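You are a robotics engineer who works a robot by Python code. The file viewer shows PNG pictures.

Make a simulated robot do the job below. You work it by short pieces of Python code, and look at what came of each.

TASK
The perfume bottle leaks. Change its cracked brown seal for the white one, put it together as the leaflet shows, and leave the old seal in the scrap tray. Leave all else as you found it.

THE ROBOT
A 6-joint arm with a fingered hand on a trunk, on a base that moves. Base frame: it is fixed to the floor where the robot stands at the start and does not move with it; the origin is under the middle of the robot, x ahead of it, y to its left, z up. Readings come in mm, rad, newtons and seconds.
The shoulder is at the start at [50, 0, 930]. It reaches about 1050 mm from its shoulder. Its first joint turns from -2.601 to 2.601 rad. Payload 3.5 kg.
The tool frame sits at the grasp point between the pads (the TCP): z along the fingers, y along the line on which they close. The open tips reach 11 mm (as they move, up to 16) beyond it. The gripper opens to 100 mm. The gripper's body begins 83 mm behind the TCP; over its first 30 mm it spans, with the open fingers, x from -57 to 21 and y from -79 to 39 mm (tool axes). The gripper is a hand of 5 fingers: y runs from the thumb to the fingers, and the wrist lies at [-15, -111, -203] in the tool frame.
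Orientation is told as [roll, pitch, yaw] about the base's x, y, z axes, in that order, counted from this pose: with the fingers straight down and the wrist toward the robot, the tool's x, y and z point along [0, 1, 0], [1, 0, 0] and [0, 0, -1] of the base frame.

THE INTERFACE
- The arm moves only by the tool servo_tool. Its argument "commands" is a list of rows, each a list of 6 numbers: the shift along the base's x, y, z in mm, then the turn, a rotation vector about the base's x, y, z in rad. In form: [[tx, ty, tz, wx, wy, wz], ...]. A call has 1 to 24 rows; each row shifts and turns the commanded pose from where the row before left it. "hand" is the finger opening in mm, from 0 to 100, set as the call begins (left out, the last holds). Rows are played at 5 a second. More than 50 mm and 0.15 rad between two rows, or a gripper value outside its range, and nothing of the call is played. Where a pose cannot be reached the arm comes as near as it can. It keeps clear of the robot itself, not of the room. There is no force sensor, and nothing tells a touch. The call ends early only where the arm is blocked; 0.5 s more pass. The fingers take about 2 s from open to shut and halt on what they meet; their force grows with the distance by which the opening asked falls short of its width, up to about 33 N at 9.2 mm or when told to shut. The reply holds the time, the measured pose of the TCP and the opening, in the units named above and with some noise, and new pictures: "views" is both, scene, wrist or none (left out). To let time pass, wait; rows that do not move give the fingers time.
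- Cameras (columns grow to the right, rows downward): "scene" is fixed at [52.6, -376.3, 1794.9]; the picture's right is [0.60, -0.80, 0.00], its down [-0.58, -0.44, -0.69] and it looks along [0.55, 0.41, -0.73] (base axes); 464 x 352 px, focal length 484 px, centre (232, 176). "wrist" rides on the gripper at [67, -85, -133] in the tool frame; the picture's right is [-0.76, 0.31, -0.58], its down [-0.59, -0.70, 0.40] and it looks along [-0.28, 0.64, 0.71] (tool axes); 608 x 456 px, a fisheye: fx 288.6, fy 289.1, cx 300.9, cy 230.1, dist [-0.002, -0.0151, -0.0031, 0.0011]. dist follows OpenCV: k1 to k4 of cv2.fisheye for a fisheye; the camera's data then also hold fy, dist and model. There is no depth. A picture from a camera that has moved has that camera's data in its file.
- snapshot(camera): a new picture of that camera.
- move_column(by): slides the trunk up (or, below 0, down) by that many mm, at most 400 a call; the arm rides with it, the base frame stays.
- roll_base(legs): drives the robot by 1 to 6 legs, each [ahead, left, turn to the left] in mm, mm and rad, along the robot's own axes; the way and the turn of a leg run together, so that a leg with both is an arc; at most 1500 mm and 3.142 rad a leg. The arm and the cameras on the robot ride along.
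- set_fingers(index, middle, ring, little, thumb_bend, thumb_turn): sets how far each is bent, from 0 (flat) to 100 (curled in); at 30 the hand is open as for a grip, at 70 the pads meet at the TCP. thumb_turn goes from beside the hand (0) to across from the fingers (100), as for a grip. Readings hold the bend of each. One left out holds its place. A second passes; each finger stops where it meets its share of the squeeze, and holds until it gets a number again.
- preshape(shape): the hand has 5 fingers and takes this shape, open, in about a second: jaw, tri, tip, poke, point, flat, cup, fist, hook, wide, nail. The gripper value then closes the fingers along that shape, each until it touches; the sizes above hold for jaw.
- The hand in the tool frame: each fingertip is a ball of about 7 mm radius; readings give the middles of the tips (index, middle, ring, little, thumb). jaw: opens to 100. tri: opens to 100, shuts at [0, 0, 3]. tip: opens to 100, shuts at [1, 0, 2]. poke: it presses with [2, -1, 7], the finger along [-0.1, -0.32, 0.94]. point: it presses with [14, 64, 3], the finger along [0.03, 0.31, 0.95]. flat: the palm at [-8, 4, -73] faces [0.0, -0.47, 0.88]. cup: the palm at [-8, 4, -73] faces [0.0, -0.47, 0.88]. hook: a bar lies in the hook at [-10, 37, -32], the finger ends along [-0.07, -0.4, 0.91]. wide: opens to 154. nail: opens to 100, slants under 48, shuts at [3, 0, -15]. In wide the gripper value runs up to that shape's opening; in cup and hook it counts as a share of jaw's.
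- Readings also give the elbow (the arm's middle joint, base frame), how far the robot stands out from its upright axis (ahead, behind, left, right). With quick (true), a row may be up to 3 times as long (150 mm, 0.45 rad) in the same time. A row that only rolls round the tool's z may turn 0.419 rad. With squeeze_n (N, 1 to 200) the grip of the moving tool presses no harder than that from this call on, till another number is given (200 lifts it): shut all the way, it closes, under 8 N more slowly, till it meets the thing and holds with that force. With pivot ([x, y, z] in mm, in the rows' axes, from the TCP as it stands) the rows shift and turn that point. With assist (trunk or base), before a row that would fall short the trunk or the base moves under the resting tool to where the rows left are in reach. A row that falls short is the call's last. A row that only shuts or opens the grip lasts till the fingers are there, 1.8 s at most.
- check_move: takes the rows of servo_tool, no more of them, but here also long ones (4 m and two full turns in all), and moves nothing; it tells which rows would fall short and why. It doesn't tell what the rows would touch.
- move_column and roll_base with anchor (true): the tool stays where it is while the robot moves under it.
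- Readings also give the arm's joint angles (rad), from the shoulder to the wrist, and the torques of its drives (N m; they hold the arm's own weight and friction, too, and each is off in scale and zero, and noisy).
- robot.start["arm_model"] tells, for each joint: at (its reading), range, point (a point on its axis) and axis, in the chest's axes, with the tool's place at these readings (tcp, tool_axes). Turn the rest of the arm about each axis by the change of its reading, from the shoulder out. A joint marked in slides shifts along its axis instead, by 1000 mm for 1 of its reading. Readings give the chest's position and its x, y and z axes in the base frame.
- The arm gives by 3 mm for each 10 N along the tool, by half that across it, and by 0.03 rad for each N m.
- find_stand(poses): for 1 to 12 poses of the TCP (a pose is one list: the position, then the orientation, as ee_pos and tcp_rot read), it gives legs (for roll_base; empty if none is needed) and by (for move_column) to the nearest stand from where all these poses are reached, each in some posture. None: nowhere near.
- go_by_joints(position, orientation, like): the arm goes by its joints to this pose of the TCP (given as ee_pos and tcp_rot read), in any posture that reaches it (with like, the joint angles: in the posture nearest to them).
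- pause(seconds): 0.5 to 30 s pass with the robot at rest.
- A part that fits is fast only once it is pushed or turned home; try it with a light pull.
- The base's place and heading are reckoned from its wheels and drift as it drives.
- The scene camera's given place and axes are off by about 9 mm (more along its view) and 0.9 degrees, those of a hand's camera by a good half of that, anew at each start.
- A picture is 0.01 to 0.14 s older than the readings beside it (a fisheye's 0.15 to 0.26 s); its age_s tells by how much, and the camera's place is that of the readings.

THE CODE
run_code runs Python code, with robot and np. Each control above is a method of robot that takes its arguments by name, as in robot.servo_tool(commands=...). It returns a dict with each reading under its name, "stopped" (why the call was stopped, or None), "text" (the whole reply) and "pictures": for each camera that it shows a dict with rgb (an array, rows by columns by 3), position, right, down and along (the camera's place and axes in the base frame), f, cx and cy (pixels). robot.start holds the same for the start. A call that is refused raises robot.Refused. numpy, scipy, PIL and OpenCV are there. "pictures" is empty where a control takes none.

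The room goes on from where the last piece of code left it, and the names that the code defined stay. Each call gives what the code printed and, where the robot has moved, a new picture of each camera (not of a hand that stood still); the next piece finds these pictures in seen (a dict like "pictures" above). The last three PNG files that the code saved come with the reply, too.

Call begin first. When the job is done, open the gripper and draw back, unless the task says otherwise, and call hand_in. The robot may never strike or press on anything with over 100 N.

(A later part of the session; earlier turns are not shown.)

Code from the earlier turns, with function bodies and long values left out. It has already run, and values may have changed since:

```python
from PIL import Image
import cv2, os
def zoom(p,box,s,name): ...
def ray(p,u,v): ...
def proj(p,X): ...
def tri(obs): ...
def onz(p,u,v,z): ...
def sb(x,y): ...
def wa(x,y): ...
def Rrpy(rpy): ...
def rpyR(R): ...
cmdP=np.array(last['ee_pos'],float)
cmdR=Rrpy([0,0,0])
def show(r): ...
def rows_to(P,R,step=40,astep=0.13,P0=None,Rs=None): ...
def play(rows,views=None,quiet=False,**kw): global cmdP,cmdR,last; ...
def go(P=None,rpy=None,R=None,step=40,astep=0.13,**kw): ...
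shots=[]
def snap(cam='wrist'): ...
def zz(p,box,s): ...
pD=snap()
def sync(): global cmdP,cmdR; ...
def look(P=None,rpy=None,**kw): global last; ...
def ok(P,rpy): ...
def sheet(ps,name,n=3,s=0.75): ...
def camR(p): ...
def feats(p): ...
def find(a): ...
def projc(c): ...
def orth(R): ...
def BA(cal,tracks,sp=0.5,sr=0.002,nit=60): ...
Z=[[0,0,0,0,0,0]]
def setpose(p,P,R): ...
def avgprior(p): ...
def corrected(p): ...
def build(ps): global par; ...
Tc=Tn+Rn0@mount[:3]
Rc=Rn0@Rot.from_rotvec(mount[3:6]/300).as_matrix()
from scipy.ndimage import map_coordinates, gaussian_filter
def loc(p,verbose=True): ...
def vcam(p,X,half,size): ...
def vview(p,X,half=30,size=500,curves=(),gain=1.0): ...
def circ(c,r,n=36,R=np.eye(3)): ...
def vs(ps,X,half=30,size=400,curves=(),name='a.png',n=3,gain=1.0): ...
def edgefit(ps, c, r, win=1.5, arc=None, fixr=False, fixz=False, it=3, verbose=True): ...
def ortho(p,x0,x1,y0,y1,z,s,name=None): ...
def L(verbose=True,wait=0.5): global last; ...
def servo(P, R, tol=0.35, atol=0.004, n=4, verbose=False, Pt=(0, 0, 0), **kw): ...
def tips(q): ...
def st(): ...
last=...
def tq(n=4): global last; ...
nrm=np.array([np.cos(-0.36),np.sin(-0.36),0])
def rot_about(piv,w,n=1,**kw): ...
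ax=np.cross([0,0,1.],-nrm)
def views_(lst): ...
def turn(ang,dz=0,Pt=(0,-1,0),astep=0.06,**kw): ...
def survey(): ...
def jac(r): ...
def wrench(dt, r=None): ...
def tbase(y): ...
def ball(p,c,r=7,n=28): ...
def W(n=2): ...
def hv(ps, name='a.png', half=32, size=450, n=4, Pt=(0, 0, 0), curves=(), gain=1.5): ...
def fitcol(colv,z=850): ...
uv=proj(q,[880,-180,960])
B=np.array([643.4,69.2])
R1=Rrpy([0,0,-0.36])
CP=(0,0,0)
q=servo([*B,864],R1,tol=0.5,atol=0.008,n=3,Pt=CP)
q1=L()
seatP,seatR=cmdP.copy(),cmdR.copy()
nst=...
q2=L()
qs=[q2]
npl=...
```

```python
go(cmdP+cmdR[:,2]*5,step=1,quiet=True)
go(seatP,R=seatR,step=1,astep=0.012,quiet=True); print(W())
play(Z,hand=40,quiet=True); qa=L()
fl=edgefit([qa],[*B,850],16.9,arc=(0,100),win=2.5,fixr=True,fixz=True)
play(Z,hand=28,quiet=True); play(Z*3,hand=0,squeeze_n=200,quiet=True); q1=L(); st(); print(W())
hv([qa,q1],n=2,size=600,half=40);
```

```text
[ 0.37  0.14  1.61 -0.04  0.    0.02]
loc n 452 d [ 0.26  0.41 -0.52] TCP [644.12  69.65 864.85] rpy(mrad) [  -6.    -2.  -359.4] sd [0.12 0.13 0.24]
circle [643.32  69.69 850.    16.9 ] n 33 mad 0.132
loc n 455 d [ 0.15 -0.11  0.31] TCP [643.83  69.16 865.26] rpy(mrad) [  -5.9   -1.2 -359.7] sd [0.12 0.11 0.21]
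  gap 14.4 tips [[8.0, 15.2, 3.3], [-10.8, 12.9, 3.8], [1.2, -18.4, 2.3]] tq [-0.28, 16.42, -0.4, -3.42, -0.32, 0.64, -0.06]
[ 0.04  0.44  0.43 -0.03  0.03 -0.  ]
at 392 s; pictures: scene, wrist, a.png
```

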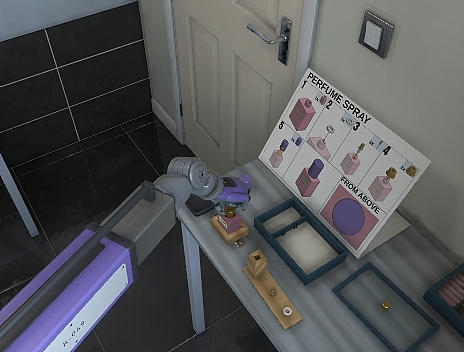

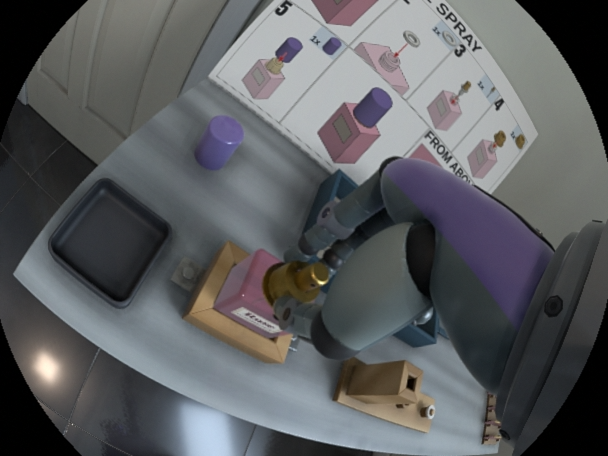

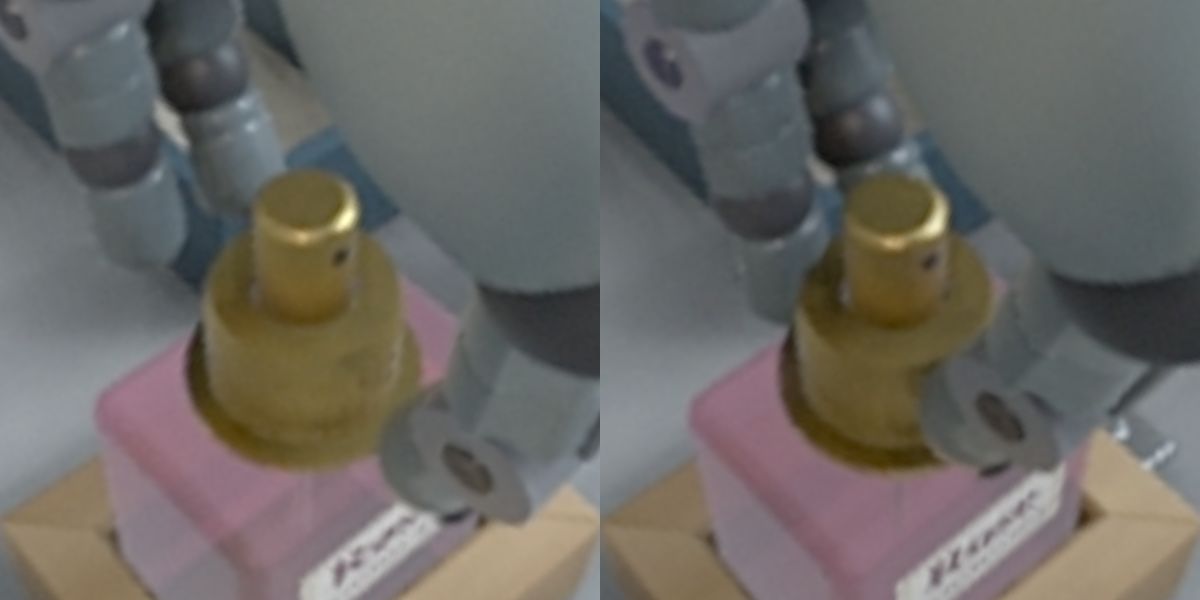

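```python
play(Z,hand=40,quiet=True); qa=L()
fl=edgefit([qa],[*B,850],16.9,arc=(0,100),win=2.5,fixr=True,fixz=True); B=fl[:2]
CP=(-1.7,0,0); q=servo([*B,864],R1,tol=0.4,atol=0.008,n=3,Pt=CP)
play(Z,hand=28,quiet=True); play(Z*3,hand=0,squeeze_n=200,quiet=True); q1=L(); st(); print(W())
qs=[q,q1]
for i in range(9):
    turn(0.03,0,Pt=CP,astep=0.03,quiet=True); w=W(1); qs.append(snap()); print(i,w); st()
    if np.hypot(*w[:2])>4 or w[5]>0.2 or abs(last['fingertips'][4][0])>5: break
hv(qs,n=4,size=400,half=40);
```

```text
loc n 476 d [ 0.4   0.35 -0.34] TCP [644.15  69.62 864.66] rpy(mrad) [  -6.    -1.6 -359.4] sd [0.13 0.13 0.24]
circle [643.39  69.62 850.    16.9 ] n 33 mad 0.162
servo it 1 err [-0.17 -0.2   0.07] ang mrad [-5.38 -0.27 -0.83] TCP [644.16  71.42 863.93]
loc n 452 d [0.61 0.24 0.28] TCP [643.6   71.96 864.36] rpy(mrad) [   5.4    2.  -356.5] sd [0.14 0.14 0.23]
  gap 14.6 tips [[8.8, 13.0, 2.7], [-12.9, 14.8, 3.7], [0.2, -16.2, 1.5]] tq [1.48, 16.08, -0.15, -3.12, -0.53, 0.46, 0.02]
[-0.68 -3.88 -6.02  0.03  0.01 -0.08]
0 [-15.98  -5.27  -2.97   0.12  -0.06  -0.01]
  gap 5.0 tips [[6.7, 7.4, 2.2], [-8.6, 4.0, 1.1], [2.4, 4.2, -3.5]] tq [3.48, 9.8, 0.03, -20.15, -0.56, -3.06, -0.44]
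at 402 s; pictures: scene, wrist, a.png
```

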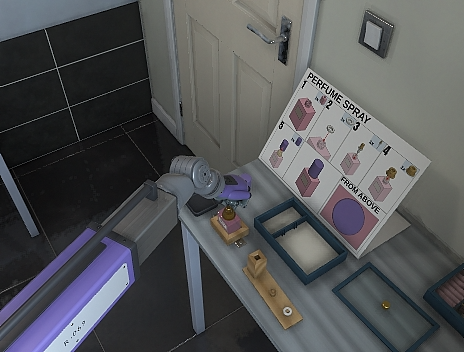

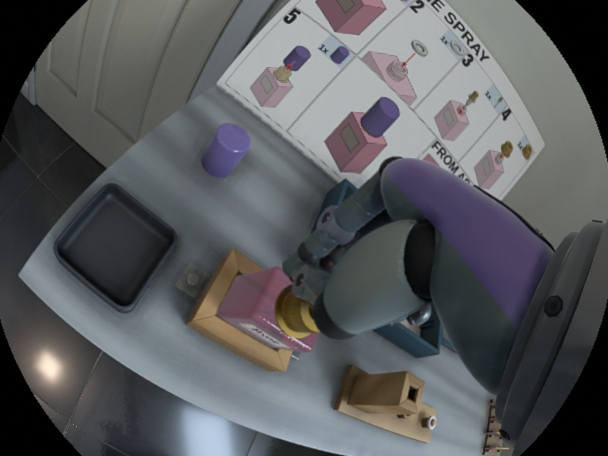

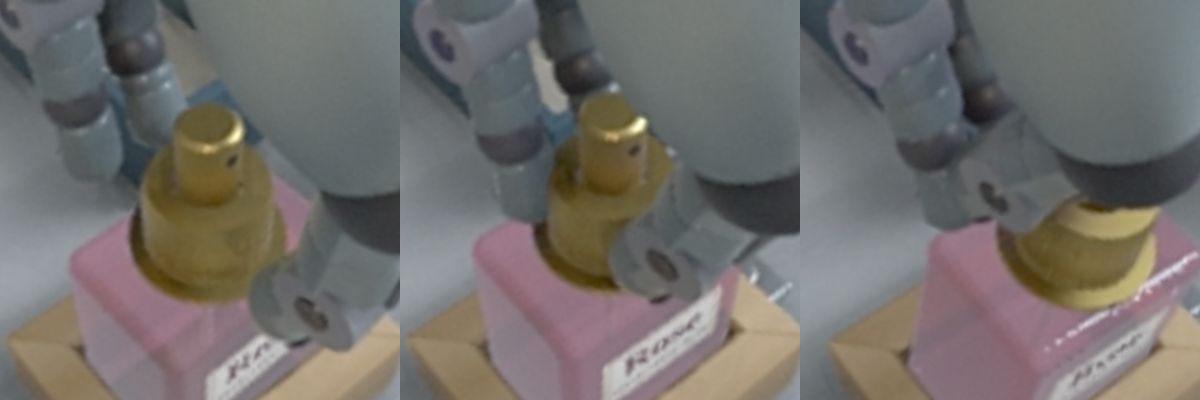

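```python
for i in range(8):
    w=W(0); f=w[:2]
    if np.hypot(*f)<1.5 and i>3: break
    d=-f/np.hypot(*f) if np.hypot(*f)>2 else d
    go(cmdP+np.r_[d*4,0.3],step=1,quiet=True); print(i,w,d)
qa=L(); st(); print(W())
vs([qa],[*B,850],half=55,size=700,curves=[circ([*B,850],16.9)]);
```

```text
0 [-15.98  -5.27  -2.97   0.12  -0.06  -0.01] [0.95 0.31]
1 [-10.52  -0.86  -7.76   0.03  -0.04  -0.09] [1.   0.08]
2 [-9.44  0.64 -2.44  0.   -0.08 -0.12] [ 1.   -0.07]
3 [-3.41  0.33  0.55  0.03 -0.03  0.01] [ 1.  -0.1]
loc n 421 d [ 0.24  0.43 -1.18] TCP [661.18  71.72 866.14] rpy(mrad) [   4.3    4.7 -326.3] sd [0.14 0.16 0.23]
  gap 0.1 tips [[8.7, -0.3, 0.1], [-10.0, -7.4, 0.1], [1.0, 11.5, -5.2]] tq [0.55, 16.47, -0.31, -4.6, -0.24, 0.29, -0.09]
[-2.31  0.13  0.95  0.04  0.02  0.01]
at 410 s; pictures: scene, wrist, a.png
```

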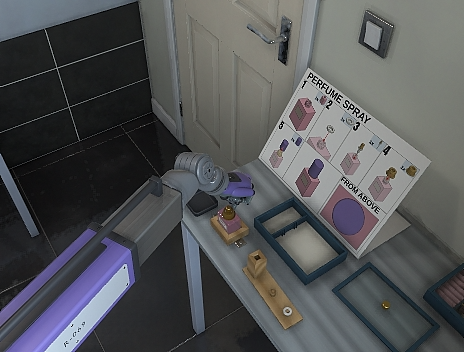

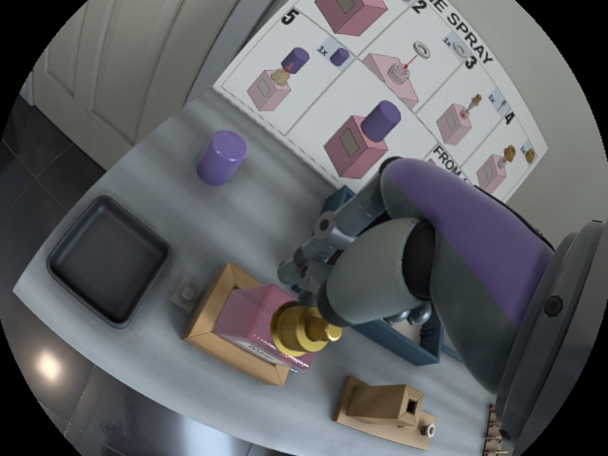

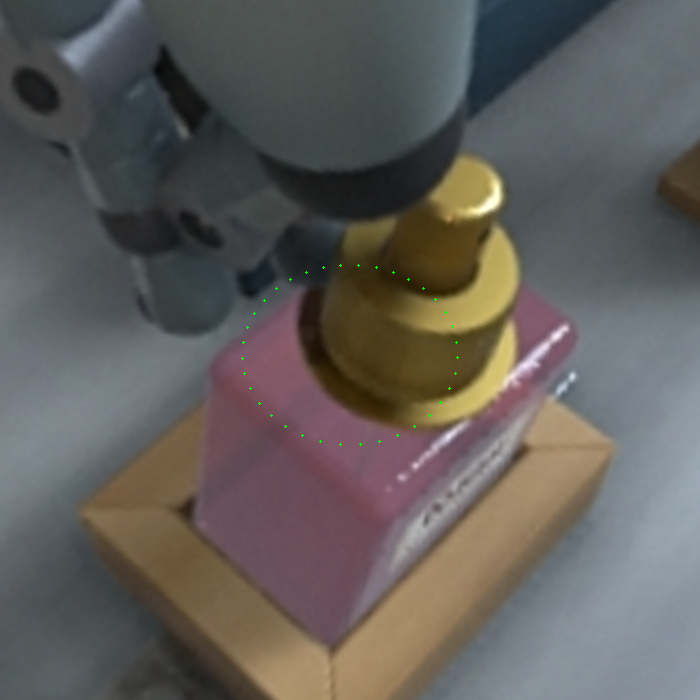

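```python
go(cmdP+[20,12,2],step=1.2,quiet=True); print(W()); st()
go(cmdP+[0,0,50],step=10,quiet=True); play(Z,hand=80,quiet=True)
B=np.array([643.4,69]); colv=survey(); fl,pt=fitcol(colv)
pk=vs(colv,[643,69,850],half=50,size=600,n=2,curves=[circ(fl[:3],fl[3]),circ(pt[:3],pt[3])]);
```

```text
[-0.14  0.03  1.42 -0.03  0.09 -0.05]
  gap 0.1 tips [[8.7, 0.1, 0.1], [-9.7, -7.4, -0.7], [0.7, 9.9, -3.1]] tq [0.26, 17.91, -0.75, -3.14, -0.39, 0.57, 0.02]
loc n 503 d [-0.77 -0.22 -0.03] TCP [598.62  41.53 913.65] rpy(mrad) [  -0.3    5.6 -497.9] sd [0.13 0.13 0.22]
loc n 568 d [ 0.94 -0.19 -0.49] TCP [629.55  10.51 909.16] rpy(mrad) [-0.5  2.   1.9] sd [0.08 0.11 0.15]
loc n 456 d [0.46 0.44 0.7 ] TCP [659.12  51.37 916.67] rpy(mrad) [-0.7  1.9  1. ] sd [0.1  0.12 0.18]
loc n 312 d [ 0.07 -0.64  0.32] TCP [680.83  20.55 912.68] rpy(mrad) [ -2.8  -3.4 603. ] sd [0.09 0.14 0.18]
circle [644.29  69.48 849.98  16.9 ] n 132 mad 0.163
circle [644.21  69.39 883.51   6.3 ] n 132 mad 0.166
at 427 s; pictures: scene, wrist, a.png
```

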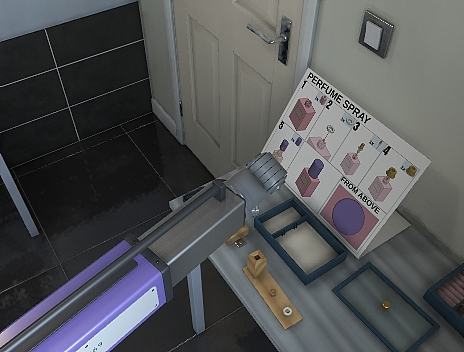

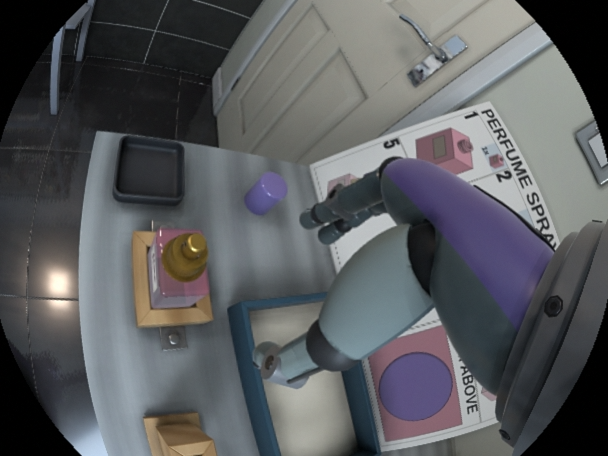

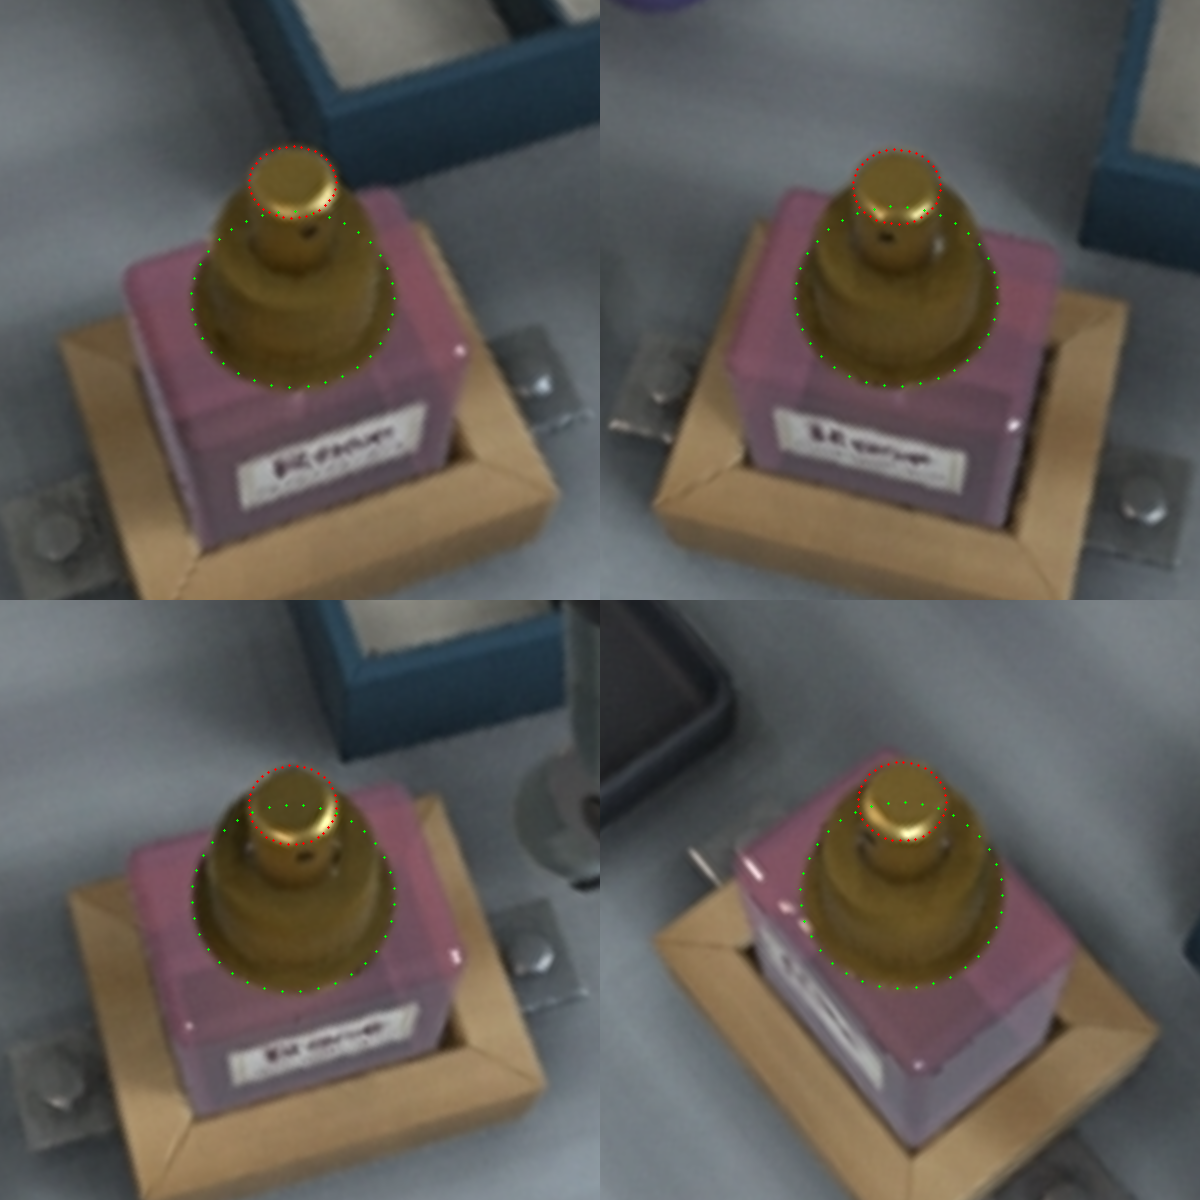

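```python
B=fl[:2].copy(); R1=Rrpy([0,0,-0.9]); CP=(0,0.3,0)
go([*B,912],R=R1,quiet=True,hand=44); go([*B,866],step=8,quiet=True)
q=servo([*B,864],R1,tol=0.4,atol=0.008,n=3,Pt=CP)
play(Z,hand=28,quiet=True); play(Z*2,hand=17,quiet=True); q1=L(); st(); print(W())
qs=[q,q1]
for i in range(10):
    turn(0.05,0,Pt=CP,astep=0.05,quiet=True); w=W(2); qs.append(snap()); print(i,w); st()
    if np.hypot(*w[:2])>3 or w[5]>0.2 or abs(last['fingertips'][4][0])>4: break
hv(qs,n=4,size=400,half=40);
```

```text
servo it 3 err [-0.39  1.03 -0.33] ang mrad [-1.42 -1.38 -2.62] TCP [644.5   68.68 864.33]
loc n 274 d [0.26 0.67 0.05] TCP [644.36  68.97 864.49] rpy(mrad) [   0.3    1.4 -898.5] sd [0.24 0.16 0.31]
  gap 23.0 tips [[7.7, 16.6, 3.1], [-8.9, 15.6, 3.3], [1.3, -17.0, 2.2]] tq [1.17, 16.13, -0.6, -2.67, -0.8, 0.18, -0.05]
[ 0.7  -1.11 -0.6   0.04 -0.02  0.04]
0 [ 0.93  0.77 -0.1  -0.01 -0.    0.12]
  gap 20.9 tips [[8.8, 18.2, 3.4], [-9.2, 16.0, 3.4], [0.9, -17.2, 1.4]] tq [-0.57, 17.44, 0.02, -1.8, -0.54, 0.59, -0.01]
1 [ 1.03  0.43  0.27 -0.03  0.02  0.07]
  gap 21.1 tips [[8.8, 17.8, 4.2], [-8.8, 14.5, 1.1], [-0.7, -16.0, 2.5]] tq [0.13, 17.19, -0.34, -1.67, -0.67, 0.52, -0.06]
2 [ 0.91 -0.07 -0.26  0.03  0.01  0.01]
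  gap 22.9 tips [[9.2, 16.8, 4.5], [-9.4, 15.7, 2.1], [0.3, -16.6, 2.2]] tq [0.62, 17.13, -0.14, -1.91, -0.67, 0.41, 0.04]
3 [ 0.93  1.01 -0.41 -0.04  0.02  0.05]
  gap 20.0 tips [[8.3, 19.0, 3.7], [-9.5, 14.7, 2.9], [1.8, -15.9, 2.2]] tq [-0.26, 16.51, -0.31, -1.8, -0.45, 0.61, -0.02]
4 [ 1.83  2.14 -2.07 -0.07 -0.    0.03]
  gap 20.8 tips [[8.1, 17.8, 4.3], [-9.1, 13.4, 2.0], [0.5, -17.2, 1.7]] tq [-0.93, 15.46, -0.6, -1.11, -0.23, 0.69, 0.06]
5 [ 1.68  1.09 -2.53 -0.07  0.    0.05]
  gap 20.4 tips [[8.0, 19.0, 3.9], [-8.7, 14.0, 2.2], [0.5, -17.2, 1.7]] tq [-0.37, 15.27, -0.32, -0.83, -0.38, 0.69, -0.03]
6 [ 2.69  2.07 -2.28 -0.04  0.03  0.15]
  gap 20.7 tips [[8.0, 19.0, 3.9], [-8.7, 14.0, 2.2], [0.0, -16.5, 1.6]] tq [-1.3, 15.51, -0.16, 0.23, -0.17, 1.01, -0.06]
at 452 s; pictures: scene, wrist, a.png
```

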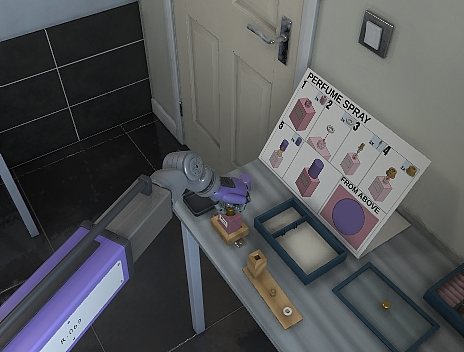

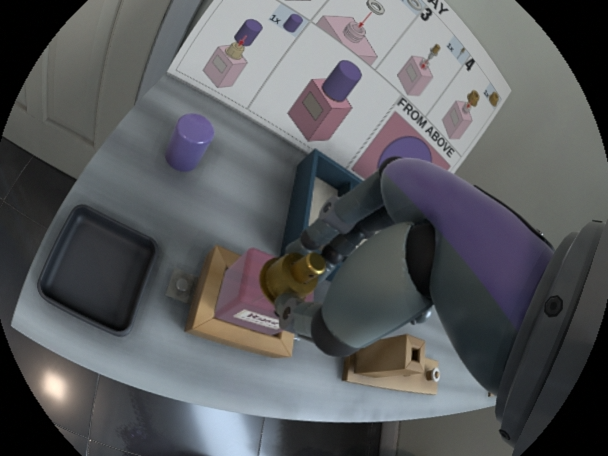

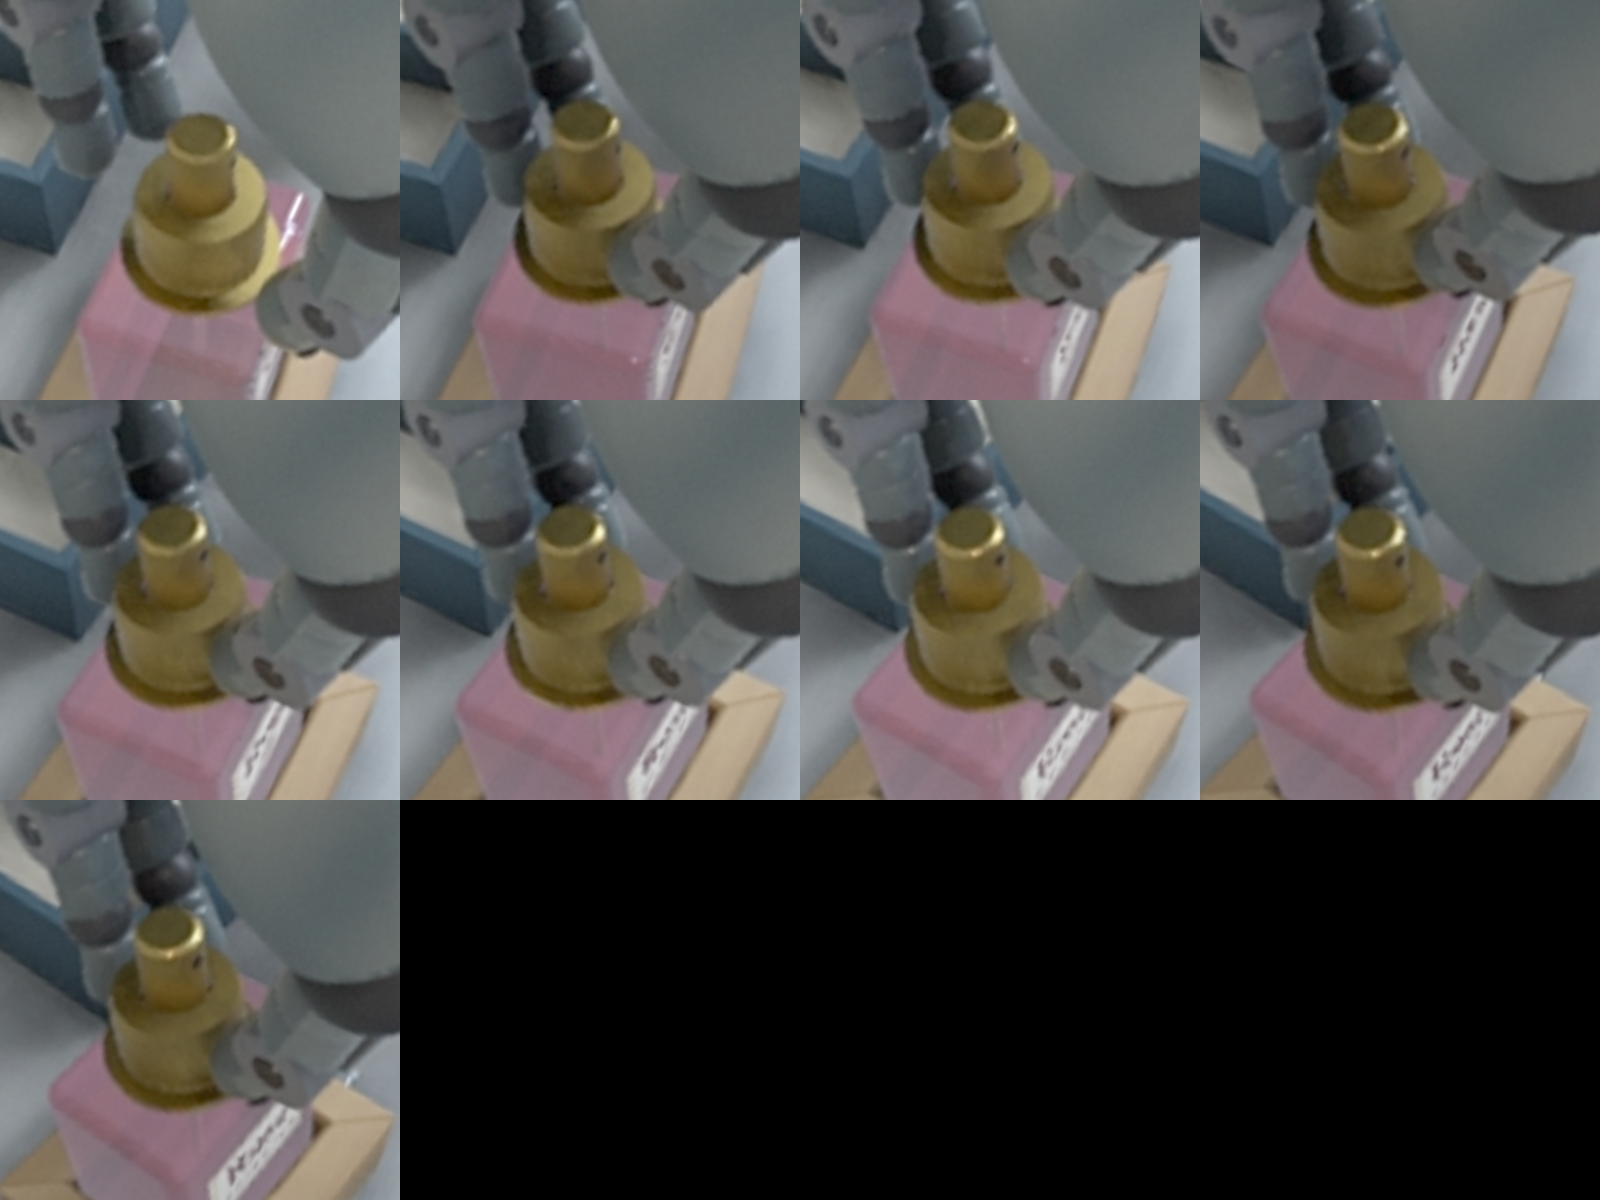

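```python
play(Z,hand=24,quiet=True); play(Z,hand=44,quiet=True)
def avgshot(n=8):
    global last
    ps=[]
    for i in range(n):
        last=robot.pause(seconds=0.5); ps.append(snap())
    p=dict(ps[-1]); p['flt']=np.mean([x['rgb'].astype(np.float32) for x in ps],0); p['rgb']=np.clip(p['flt']+0.5,0,255).astype(np.uint8)
    print('noise',np.std(ps[0]['rgb'].astype(float)[250:330,250:330]-ps[1]['rgb'][250:330,250:330]))
    return loc(p)
go(cmdP-cmdR[:,0]*22+cmdR[:,1]*22+[0,0,0],step=5,hand=100,quiet=True) if False else None
qa=avgshot()
fl=edgefit([qa],[*B,850],16.9,arc=(0,100),win=2.5,fixr=True,fixz=True)
def unwrap(p,c,r=12.9,z0=850,z1=869):
    f=p['position']-np.r_[c[:2],0]; a0=np.arctan2(f[1],f[0]); A=a0+np.linspace(-1.5,1.5,900); Zs=np.linspace(z1,z0,400)
    AA,ZZ=np.meshgrid(A,Zs); uv=proj(p,np.stack([c[0]+r*np.cos(AA),c[1]+r*np.sin(AA),ZZ],-1)).astype(np.float32)
    return cv2.remap(p.get('flt',p['rgb'].astype(np.float32)),uv[...,0],uv[...,1],cv2.INTER_CUBIC),A
u,A=unwrap(qa,fl); g=u.mean(2); g=g-gaussian_filter(g,60)
Image.fromarray(np.vstack([np.clip(u*1.6,0,255),np.repeat(np.clip(128+g*12,0,255)[...,None],3,2)]).astype(np.uint8)).save('a.png')
vs([qa],[*B,862],half=25,size=800,gain=1.4,name='b.png');
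```

```text
noise 2.12808370003978
loc n 413 d [0.38 0.43 0.23] TCP [644.91  69.2  864.23] rpy(mrad) [  -2.    -2.9 -547.2] sd [0.17 0.15 0.22]
circle [643.53  69.85 850.    16.9 ] n 33 mad 0.175
at 458 s; pictures: scene, wrist, a.png, b.png
```

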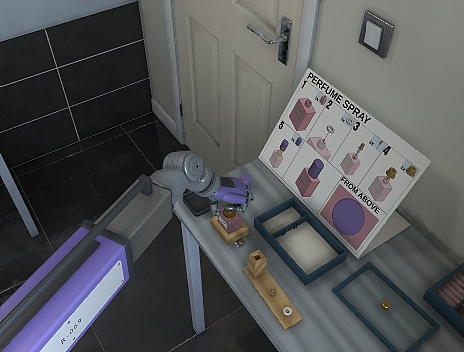

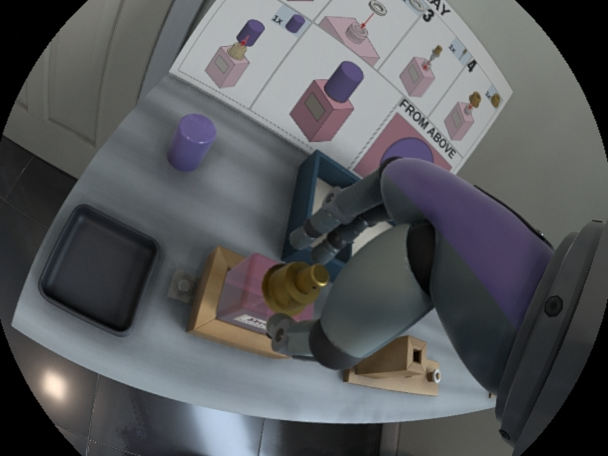

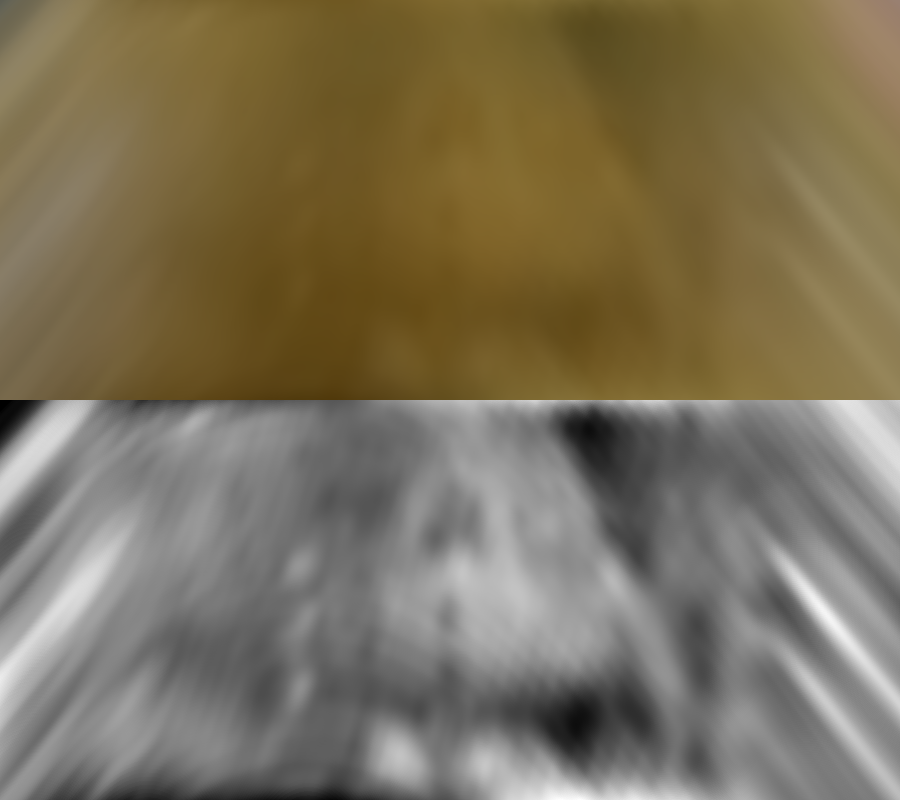

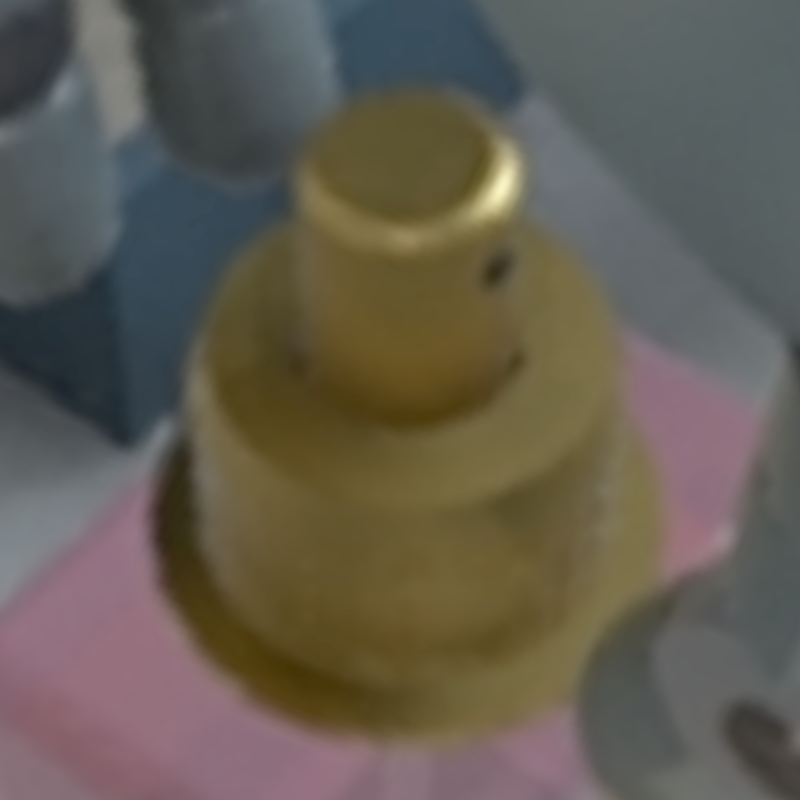

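```python
for i,p in enumerate(shots):
    if 860<p['ee_pos'][2]<869 and 'F' in p or 860<p['ee_pos'][2]<869: print(i,round(p['tcp_rot'][2],3),p['finger_gap'],end=' | ')
```

```text
Traceback (most recent call last):
  File "code53", line 3, in <module>
    if 860<p['ee_pos'][2]<869 and 'F' in p or 860<p['ee_pos'][2]<869: print(i,round(p['tcp_rot'][2],3),p['finger_gap'],end=' | ')
           ~^^^^^^^^^^
KeyError: 'ee_pos'
at 458 s; pictures: none, as the robot has not moved
```

```python
for i,p in enumerate(shots):
    if 'ee_pos' in p and 860<p['ee_pos'][2]<869 and p['rgb'].shape[0]==456: print(i,round(p['tcp_rot'][2],3),p['finger_gap'],end=' | ')
```

```text
31 0.005 98.3 | 33 -0.498 98.3 | 65 -0.001 54.8 | 75 -1.203 46.1 | 76 -1.203 46.1 | 77 -1.2 19.8 | 78 -1.002 17.3 | 79 -0.797 2.2 | 80 -0.604 0.1 | 81 -0.598 0.1 | 87 -0.598 56.3 | 88 -0.598 56.3 | 89 -0.6 56.3 | 90 -0.599 56.3 | 91 -0.599 16.4 | 92 -0.56 16.7 | 93 -0.521 17.1 | 94 -0.481 17.1 | 95 -0.442 16.9 | 96 -0.405 17.4 | 97 -0.365 17.3 | 98 -0.326 15.2 | 99 -0.278 8.3 | 105 -0.364 48.9 | 106 -0.355 48.9 | 107 -0.357 19.6 | 108 -0.359 17.7 | 109 -0.359 19.4 | 110 -0.359 19.3 | 111 -0.359 18.8 | 112 -0.359 18.8 | 113 -0.358 39.8 | 114 -0.359 14.4 | 115 -0.358 40.0 | 116 -0.358 40.0 | 117 -0.358 40.0 | 118 -0.356 14.6 | 119 -0.32 5.0 | 120 -0.328 0.1 | 125 -0.897 43.3 | 126 -0.897 43.3 | 127 -0.907 43.3 | 128 -0.898 43.3 | 129 -0.899 23.0 | 130 -0.853 20.9 | 131 -0.797 21.1 | 132 -0.754 22.9 | 133 -0.701 20.0 | 134 -0.648 20.8 | 135 -0.598 20.4 | 136 -0.552 20.7 | 137 -0.546 43.7 | 138 -0.546 43.7 | 139 -0.546 43.7 | 140 -0.546 43.7 | 141 -0.546 43.7 | 142 -0.546 43.7 | 143 -0.546 43.7 | 144 -0.546 43.7 |
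at 458 s; pictures: none, as the robot has not moved
```

```python
def handcam(p): return setpose(p,Tc*[1,-1,-1],np.diag([1,-1,-1.])@Rc)
def track(ids,boxes,half=40,size=800):
    V=[cv2.cvtColor(vview(handcam(shots[i]),[0,0,0],half,size)['rgb'],cv2.COLOR_RGB2GRAY).astype(np.float32) for i in ids]
    V=[v-cv2.GaussianBlur(v,(0,0),25) for v in V]
    out=[]
    for k,v in enumerate(V):
        row=[]
        for (x,y,h) in boxes:
            T=V[0][y-h:y+h,x-h:x+h]; m=50
            r=cv2.matchTemplate(v[y-h-m:y+h+m,x-h-m:x+h+m],T,cv2.TM_CCOEFF_NORMED); j=np.unravel_index(r.argmax(),r.shape)
            row+= [(j[1]-m)/10,(j[0]-m)/10]
        print(ids[k],round(shots[ids[k]]['tcp_rot'][2],3),np.array(row))
v=vview(handcam(shots[91]),[0,0,0],40,800,gain=1.4)
print('view dirs: +x tool',(proj(v,[1,0,0])-proj(v,[0,0,0]))/10,'+y tool',(proj(v,[0,-1,0])-proj(v,[0,0,0]))/10,'+z tool',(proj(v,[0,0,-1])-proj(v,[0,0,0]))/10)
print('thumb disc | index joint | pump top | middle joint')
track(range(91,98),[(530,540,40),(200,250,45),(378,255,60),(325,150,35)])
track(range(129,137),[(535,545,40),(195,260,45),(372,255,60),(325,160,35)])
ims=[vview(handcam(shots[i]),[0,0,0],40,800,gain=1.4)['rgb'] for i in (91,129)]
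Image.fromarray(np.hstack(ims)).save('a.png')
```

```text
view dirs: +x tool [-0.8   0.47] +y tool [-0.6  -0.62] +z tool [0.   0.62]
thumb disc | index joint | pump top | middle joint
91 -0.599 [0. 0. 0. 0. 0. 0. 0. 0.]
92 -0.56 [-0.4  0.6  0.4 -0.1  0.1  0.5 -0.1  0.3]
93 -0.521 [-0.5  0.6  0.3 -0.5  0.1  0.7 -0.1  0.3]
94 -0.481 [-0.9  0.9  0.3 -0.1 -0.4  1.2  0.   0.5]
95 -0.442 [-0.8  1.   0.5 -0.2  0.   1.   0.5  0.6]
96 -0.405 [-1.1  1.1 -0.6 -0.4  0.   1.1  1.2  0.6]
97 -0.365 [-1.1  1.   0.1 -0.4  0.2  1.3  1.3  0.8]
129 -0.899 [0. 0. 0. 0. 0. 0. 0. 0.]
130 -0.853 [-0.7 -0.4 -0.2 -0.2 -0.5  0.1 -0.1  0. ]
131 -0.797 [ 0.3 -1.8 -0.7  0.1 -2.4  0.7 -0.4  0.5]
132 -0.754 [ 0.1 -0.3 -0.5 -0.5 -2.7  1.2 -0.4  0.4]
133 -0.701 [-0.9 -0.9  0.2 -0.4 -3.   1.3  0.7  0.9]
134 -0.648 [-0.7 -0.2  0.2 -0.3 -3.2  1.7  0.   1.3]
135 -0.598 [-0.7  0.1  0.1 -0.5 -3.   1.7  0.5  1.2]
136 -0.552 [ 0.  -0.4  0.1 -0.6 -3.4  1.7  0.5  1.2]
at 458 s; pictures: a.png
```

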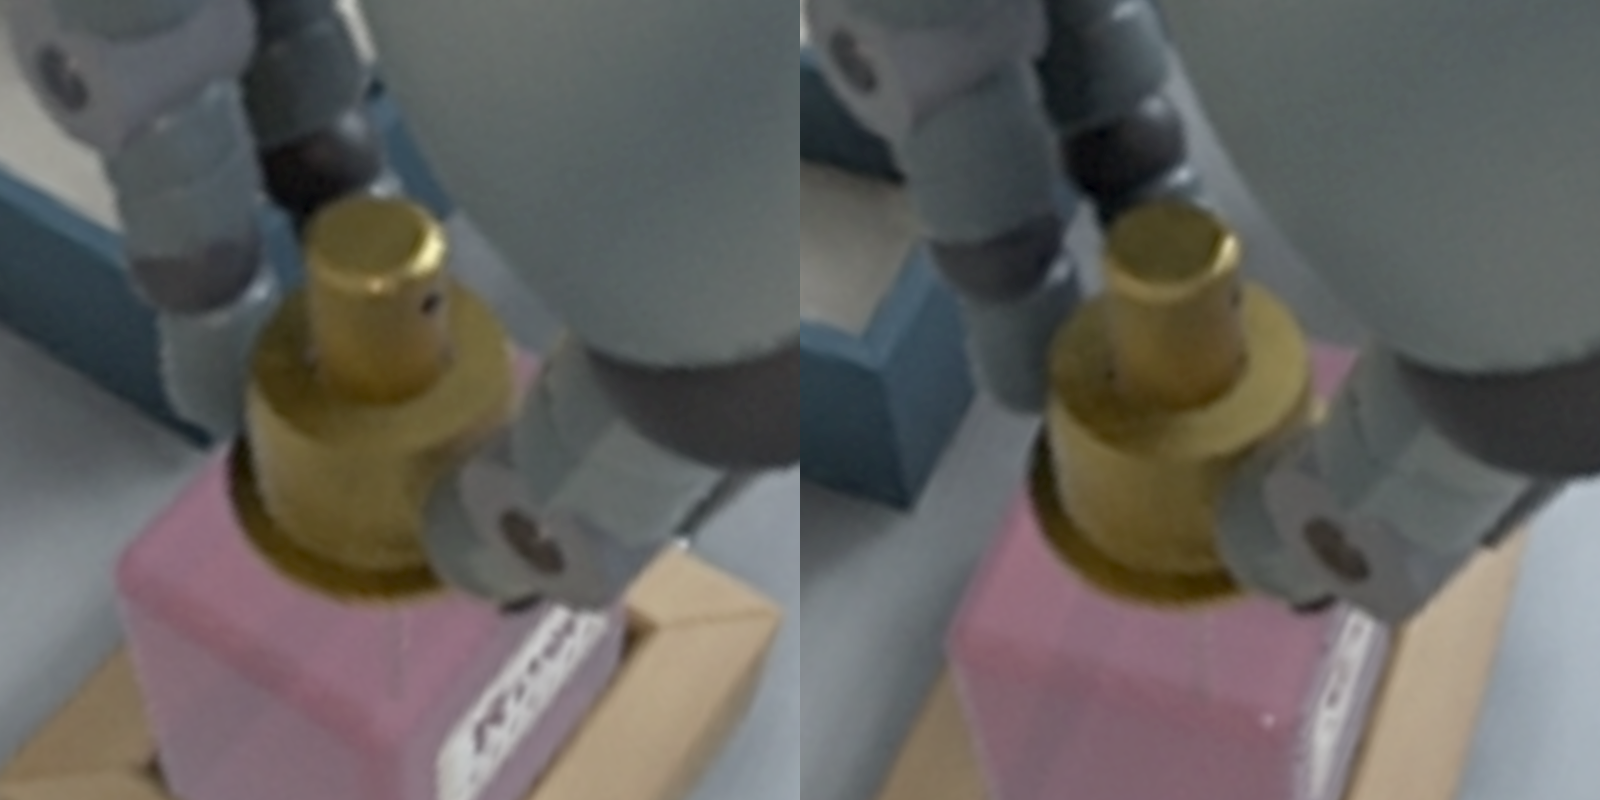

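```python
B=fl[:2].copy(); R1=Rrpy([0,0,-0.36]); CP=(0.3,0.5,0)
go([*B,868],R=R1,step=3,quiet=True)
q=servo([*B,868],R1,tol=0.4,atol=0.008,n=3,Pt=CP); w0=W(4); print(w0)
play(Z,hand=28,quiet=True); play(Z*3,hand=0,squeeze_n=10,quiet=True); q1=L(); st(); print(W(3))
qs=[q,q1]
for i in range(9):
    go(cmdP+[0,0,-1],quiet=True); wa=W(0); w=W(2); qq=L(wait=0,verbose=False); qs.append(qq); print(i,cmdP[2].round(1),qq['P'],wa[:3],w)
    if np.hypot(*w[:2])>4 or w[2]<-16 or qq['P'][2]<862.5: break
for k in range(3): print(W(4))
st(); hv(qs,n=4,size=400,half=40);
```

```text
servo it 3 err [ 0.17  0.06 -0.51] ang mrad [ 3.41  2.64 -2.03] TCP [642.79  69.68 868.51]
[ 0.16 -0.04 -0.11 -0.03  0.01 -0.01]
loc n 476 d [ 0.47  0.73 -0.42] TCP [642.95  69.78 867.75] rpy(mrad) [  -2.9   -5.  -359. ] sd [0.11 0.12 0.21]
  gap 19.4 tips [[8.1, 16.0, 3.6], [-9.1, 15.9, 3.9], [0.1, -17.9, 2.5]] tq [0.8, 16.75, -0.94, -2.76, -0.4, 0.65, -0.03]
[ 0.23 -0.24  0.78 -0.01  0.   -0.02]
0 866.1 [642.9   70.05 867.48] [ 0.33  0.14 -1.7 ] [ 0.21 -0.04 -1.81 -0.01  0.01  0.01]
1 865.1 [642.74  70.05 867.03] [ 0.19  0.07 -4.71] [-0.59  0.45 -4.05 -0.02 -0.01  0.05]
2 864.1 [642.86  70.2  866.57] [-0.23  0.38 -7.07] [-0.82  0.4  -6.21 -0.05 -0.04 -0.03]
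3 863.1 [642.33  70.16 866.6 ] [-0.39  0.4  -8.4 ] [-0.77  0.41 -8.41 -0.02  0.01  0.06]
4 862.1 [642.65  70.13 866.28] [ 0.44 -0.75 -8.95] [ 0.31 -0.96 -9.08  0.02  0.01  0.07]
5 861.1 [642.28  70.09 865.67] [ -0.36   0.27 -10.56] [ -0.31   0.29 -10.01   0.04  -0.     0.03]
6 860.1 [642.76  69.95 864.96] [  0.98   1.83 -11.77] [  0.12   1.76 -10.14  -0.02  -0.01   0.1 ]
7 859.1 [642.86  69.91 863.95] [  0.96   1.87 -11.29] [  0.8    2.04 -10.64  -0.07  -0.03   0.04]
8 858.1 [642.86  69.72 863.22] [  0.65   1.84 -10.75] [  0.71   2.3  -10.69  -0.03  -0.02   0.08]
[  0.46   2.18 -10.16  -0.03  -0.01   0.06]
[  0.52   2.08 -10.04  -0.02  -0.02   0.  ]
[  0.45   2.38 -10.08  -0.06  -0.     0.02]
  gap 19.1 tips [[8.5, 15.9, 3.7], [-9.1, 16.3, 4.4], [0.1, -17.7, 3.6]] tq [-1.39, 9.62, -0.01, -1.26, 0.4, -0.02, -0.04]
at 488 s; pictures: scene, wrist, a.png
```

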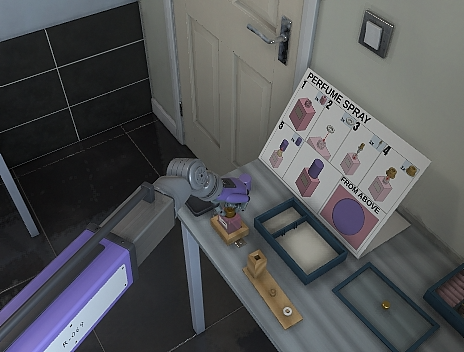

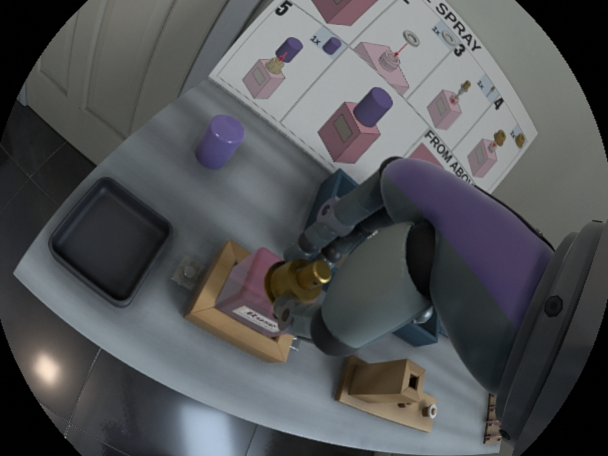

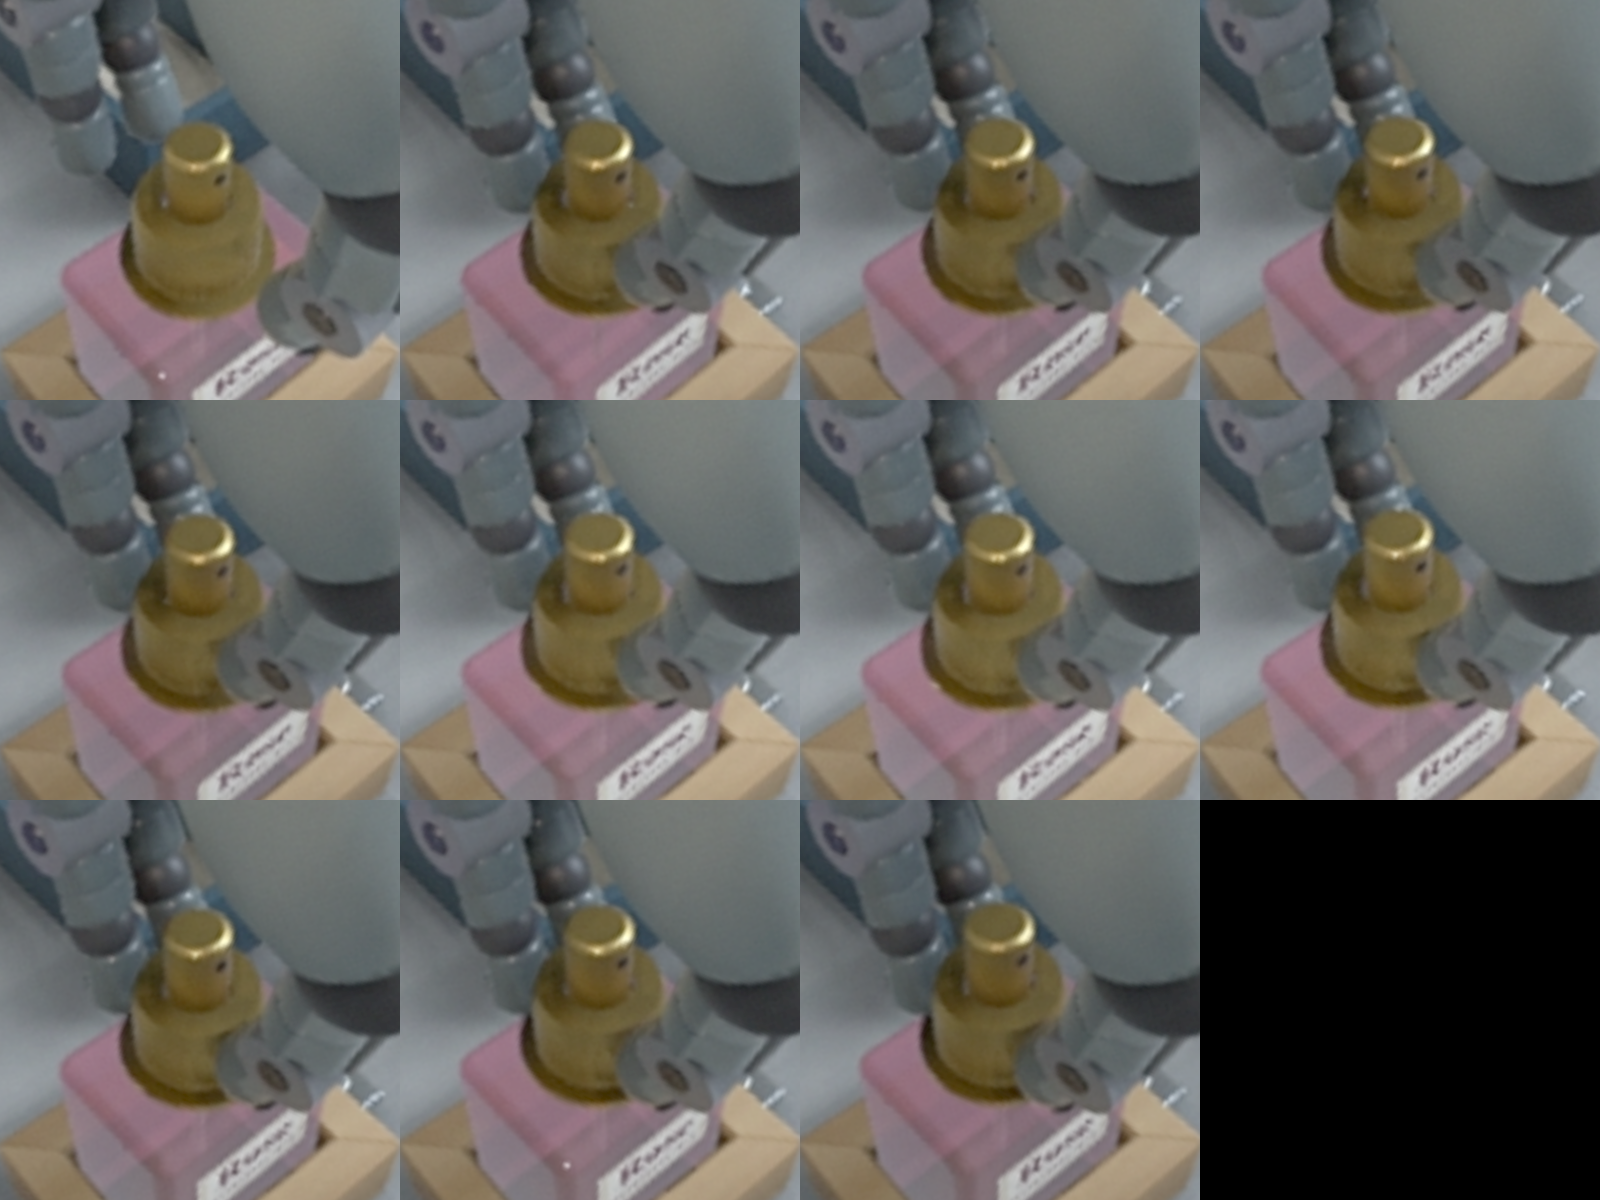

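```python
go(cmdP+[0,0,5],step=1,quiet=True); play(Z,hand=26,quiet=True); play(Z,hand=42,quiet=True); qa=L()
fl=edgefit([qa],[*B,850],16.9,arc=(0,100),win=2.5,fixr=True,fixz=True); B=fl[:2].copy()
CP=(0,0.3,0); q=servo([*B,863.5],R1,tol=0.3,atol=0.008,n=4,Pt=CP)
play(Z,hand=28,quiet=True); play(Z*3,hand=0,squeeze_n=10,quiet=True); q1=L(); st(); print(W(2))
play(Z*3,hand=0,squeeze_n=20,quiet=True); q2=L(); st(); print(W(2))
hv([q,q1,q2],n=3,size=500,half=35);
```

```text
loc n 442 d [ 0.57 -0.23 -1.02] TCP [642.86  70.81 863.77] rpy(mrad) [  -2.6   -4.5 -358.7] sd [0.14 0.14 0.26]
circle [643.21  69.55 850.    16.9 ] n 33 mad 0.152
servo it 4 err [-0.83 -0.2   0.7 ] ang mrad [-5.54  2.45  7.02] TCP [643.75  69.86 862.8 ]
loc n 460 d [-0.27 -0.28 -0.93] TCP [643.57  70.1  863.01] rpy(mrad) [   6.4   -0.4 -367. ] sd [0.13 0.15 0.25]
  gap 23.5 tips [[7.5, 17.9, 4.0], [-8.5, 18.5, 2.7], [0.6, -16.2, 1.9]] tq [0.62, 16.48, -0.28, -2.93, -0.46, 0.56, -0.03]
[ 0.12 -0.65  0.05 -0.03  0.02  0.01]
loc n 460 d [-0.11 -0.45 -0.81] TCP [643.44  70.08 862.84] rpy(mrad) [   6.     0.1 -368.5] sd [0.12 0.14 0.21]
  gap 22.5 tips [[8.7, 17.0, 3.2], [-8.5, 18.5, 2.7], [0.6, -16.2, 1.9]] tq [0.78, 16.95, 0.18, -2.1, -0.57, 0.81, 0.07]
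[ 0.82 -0.47 -0.03  0.   -0.02  0.08]
at 503 s; pictures: scene, wrist, a.png
```

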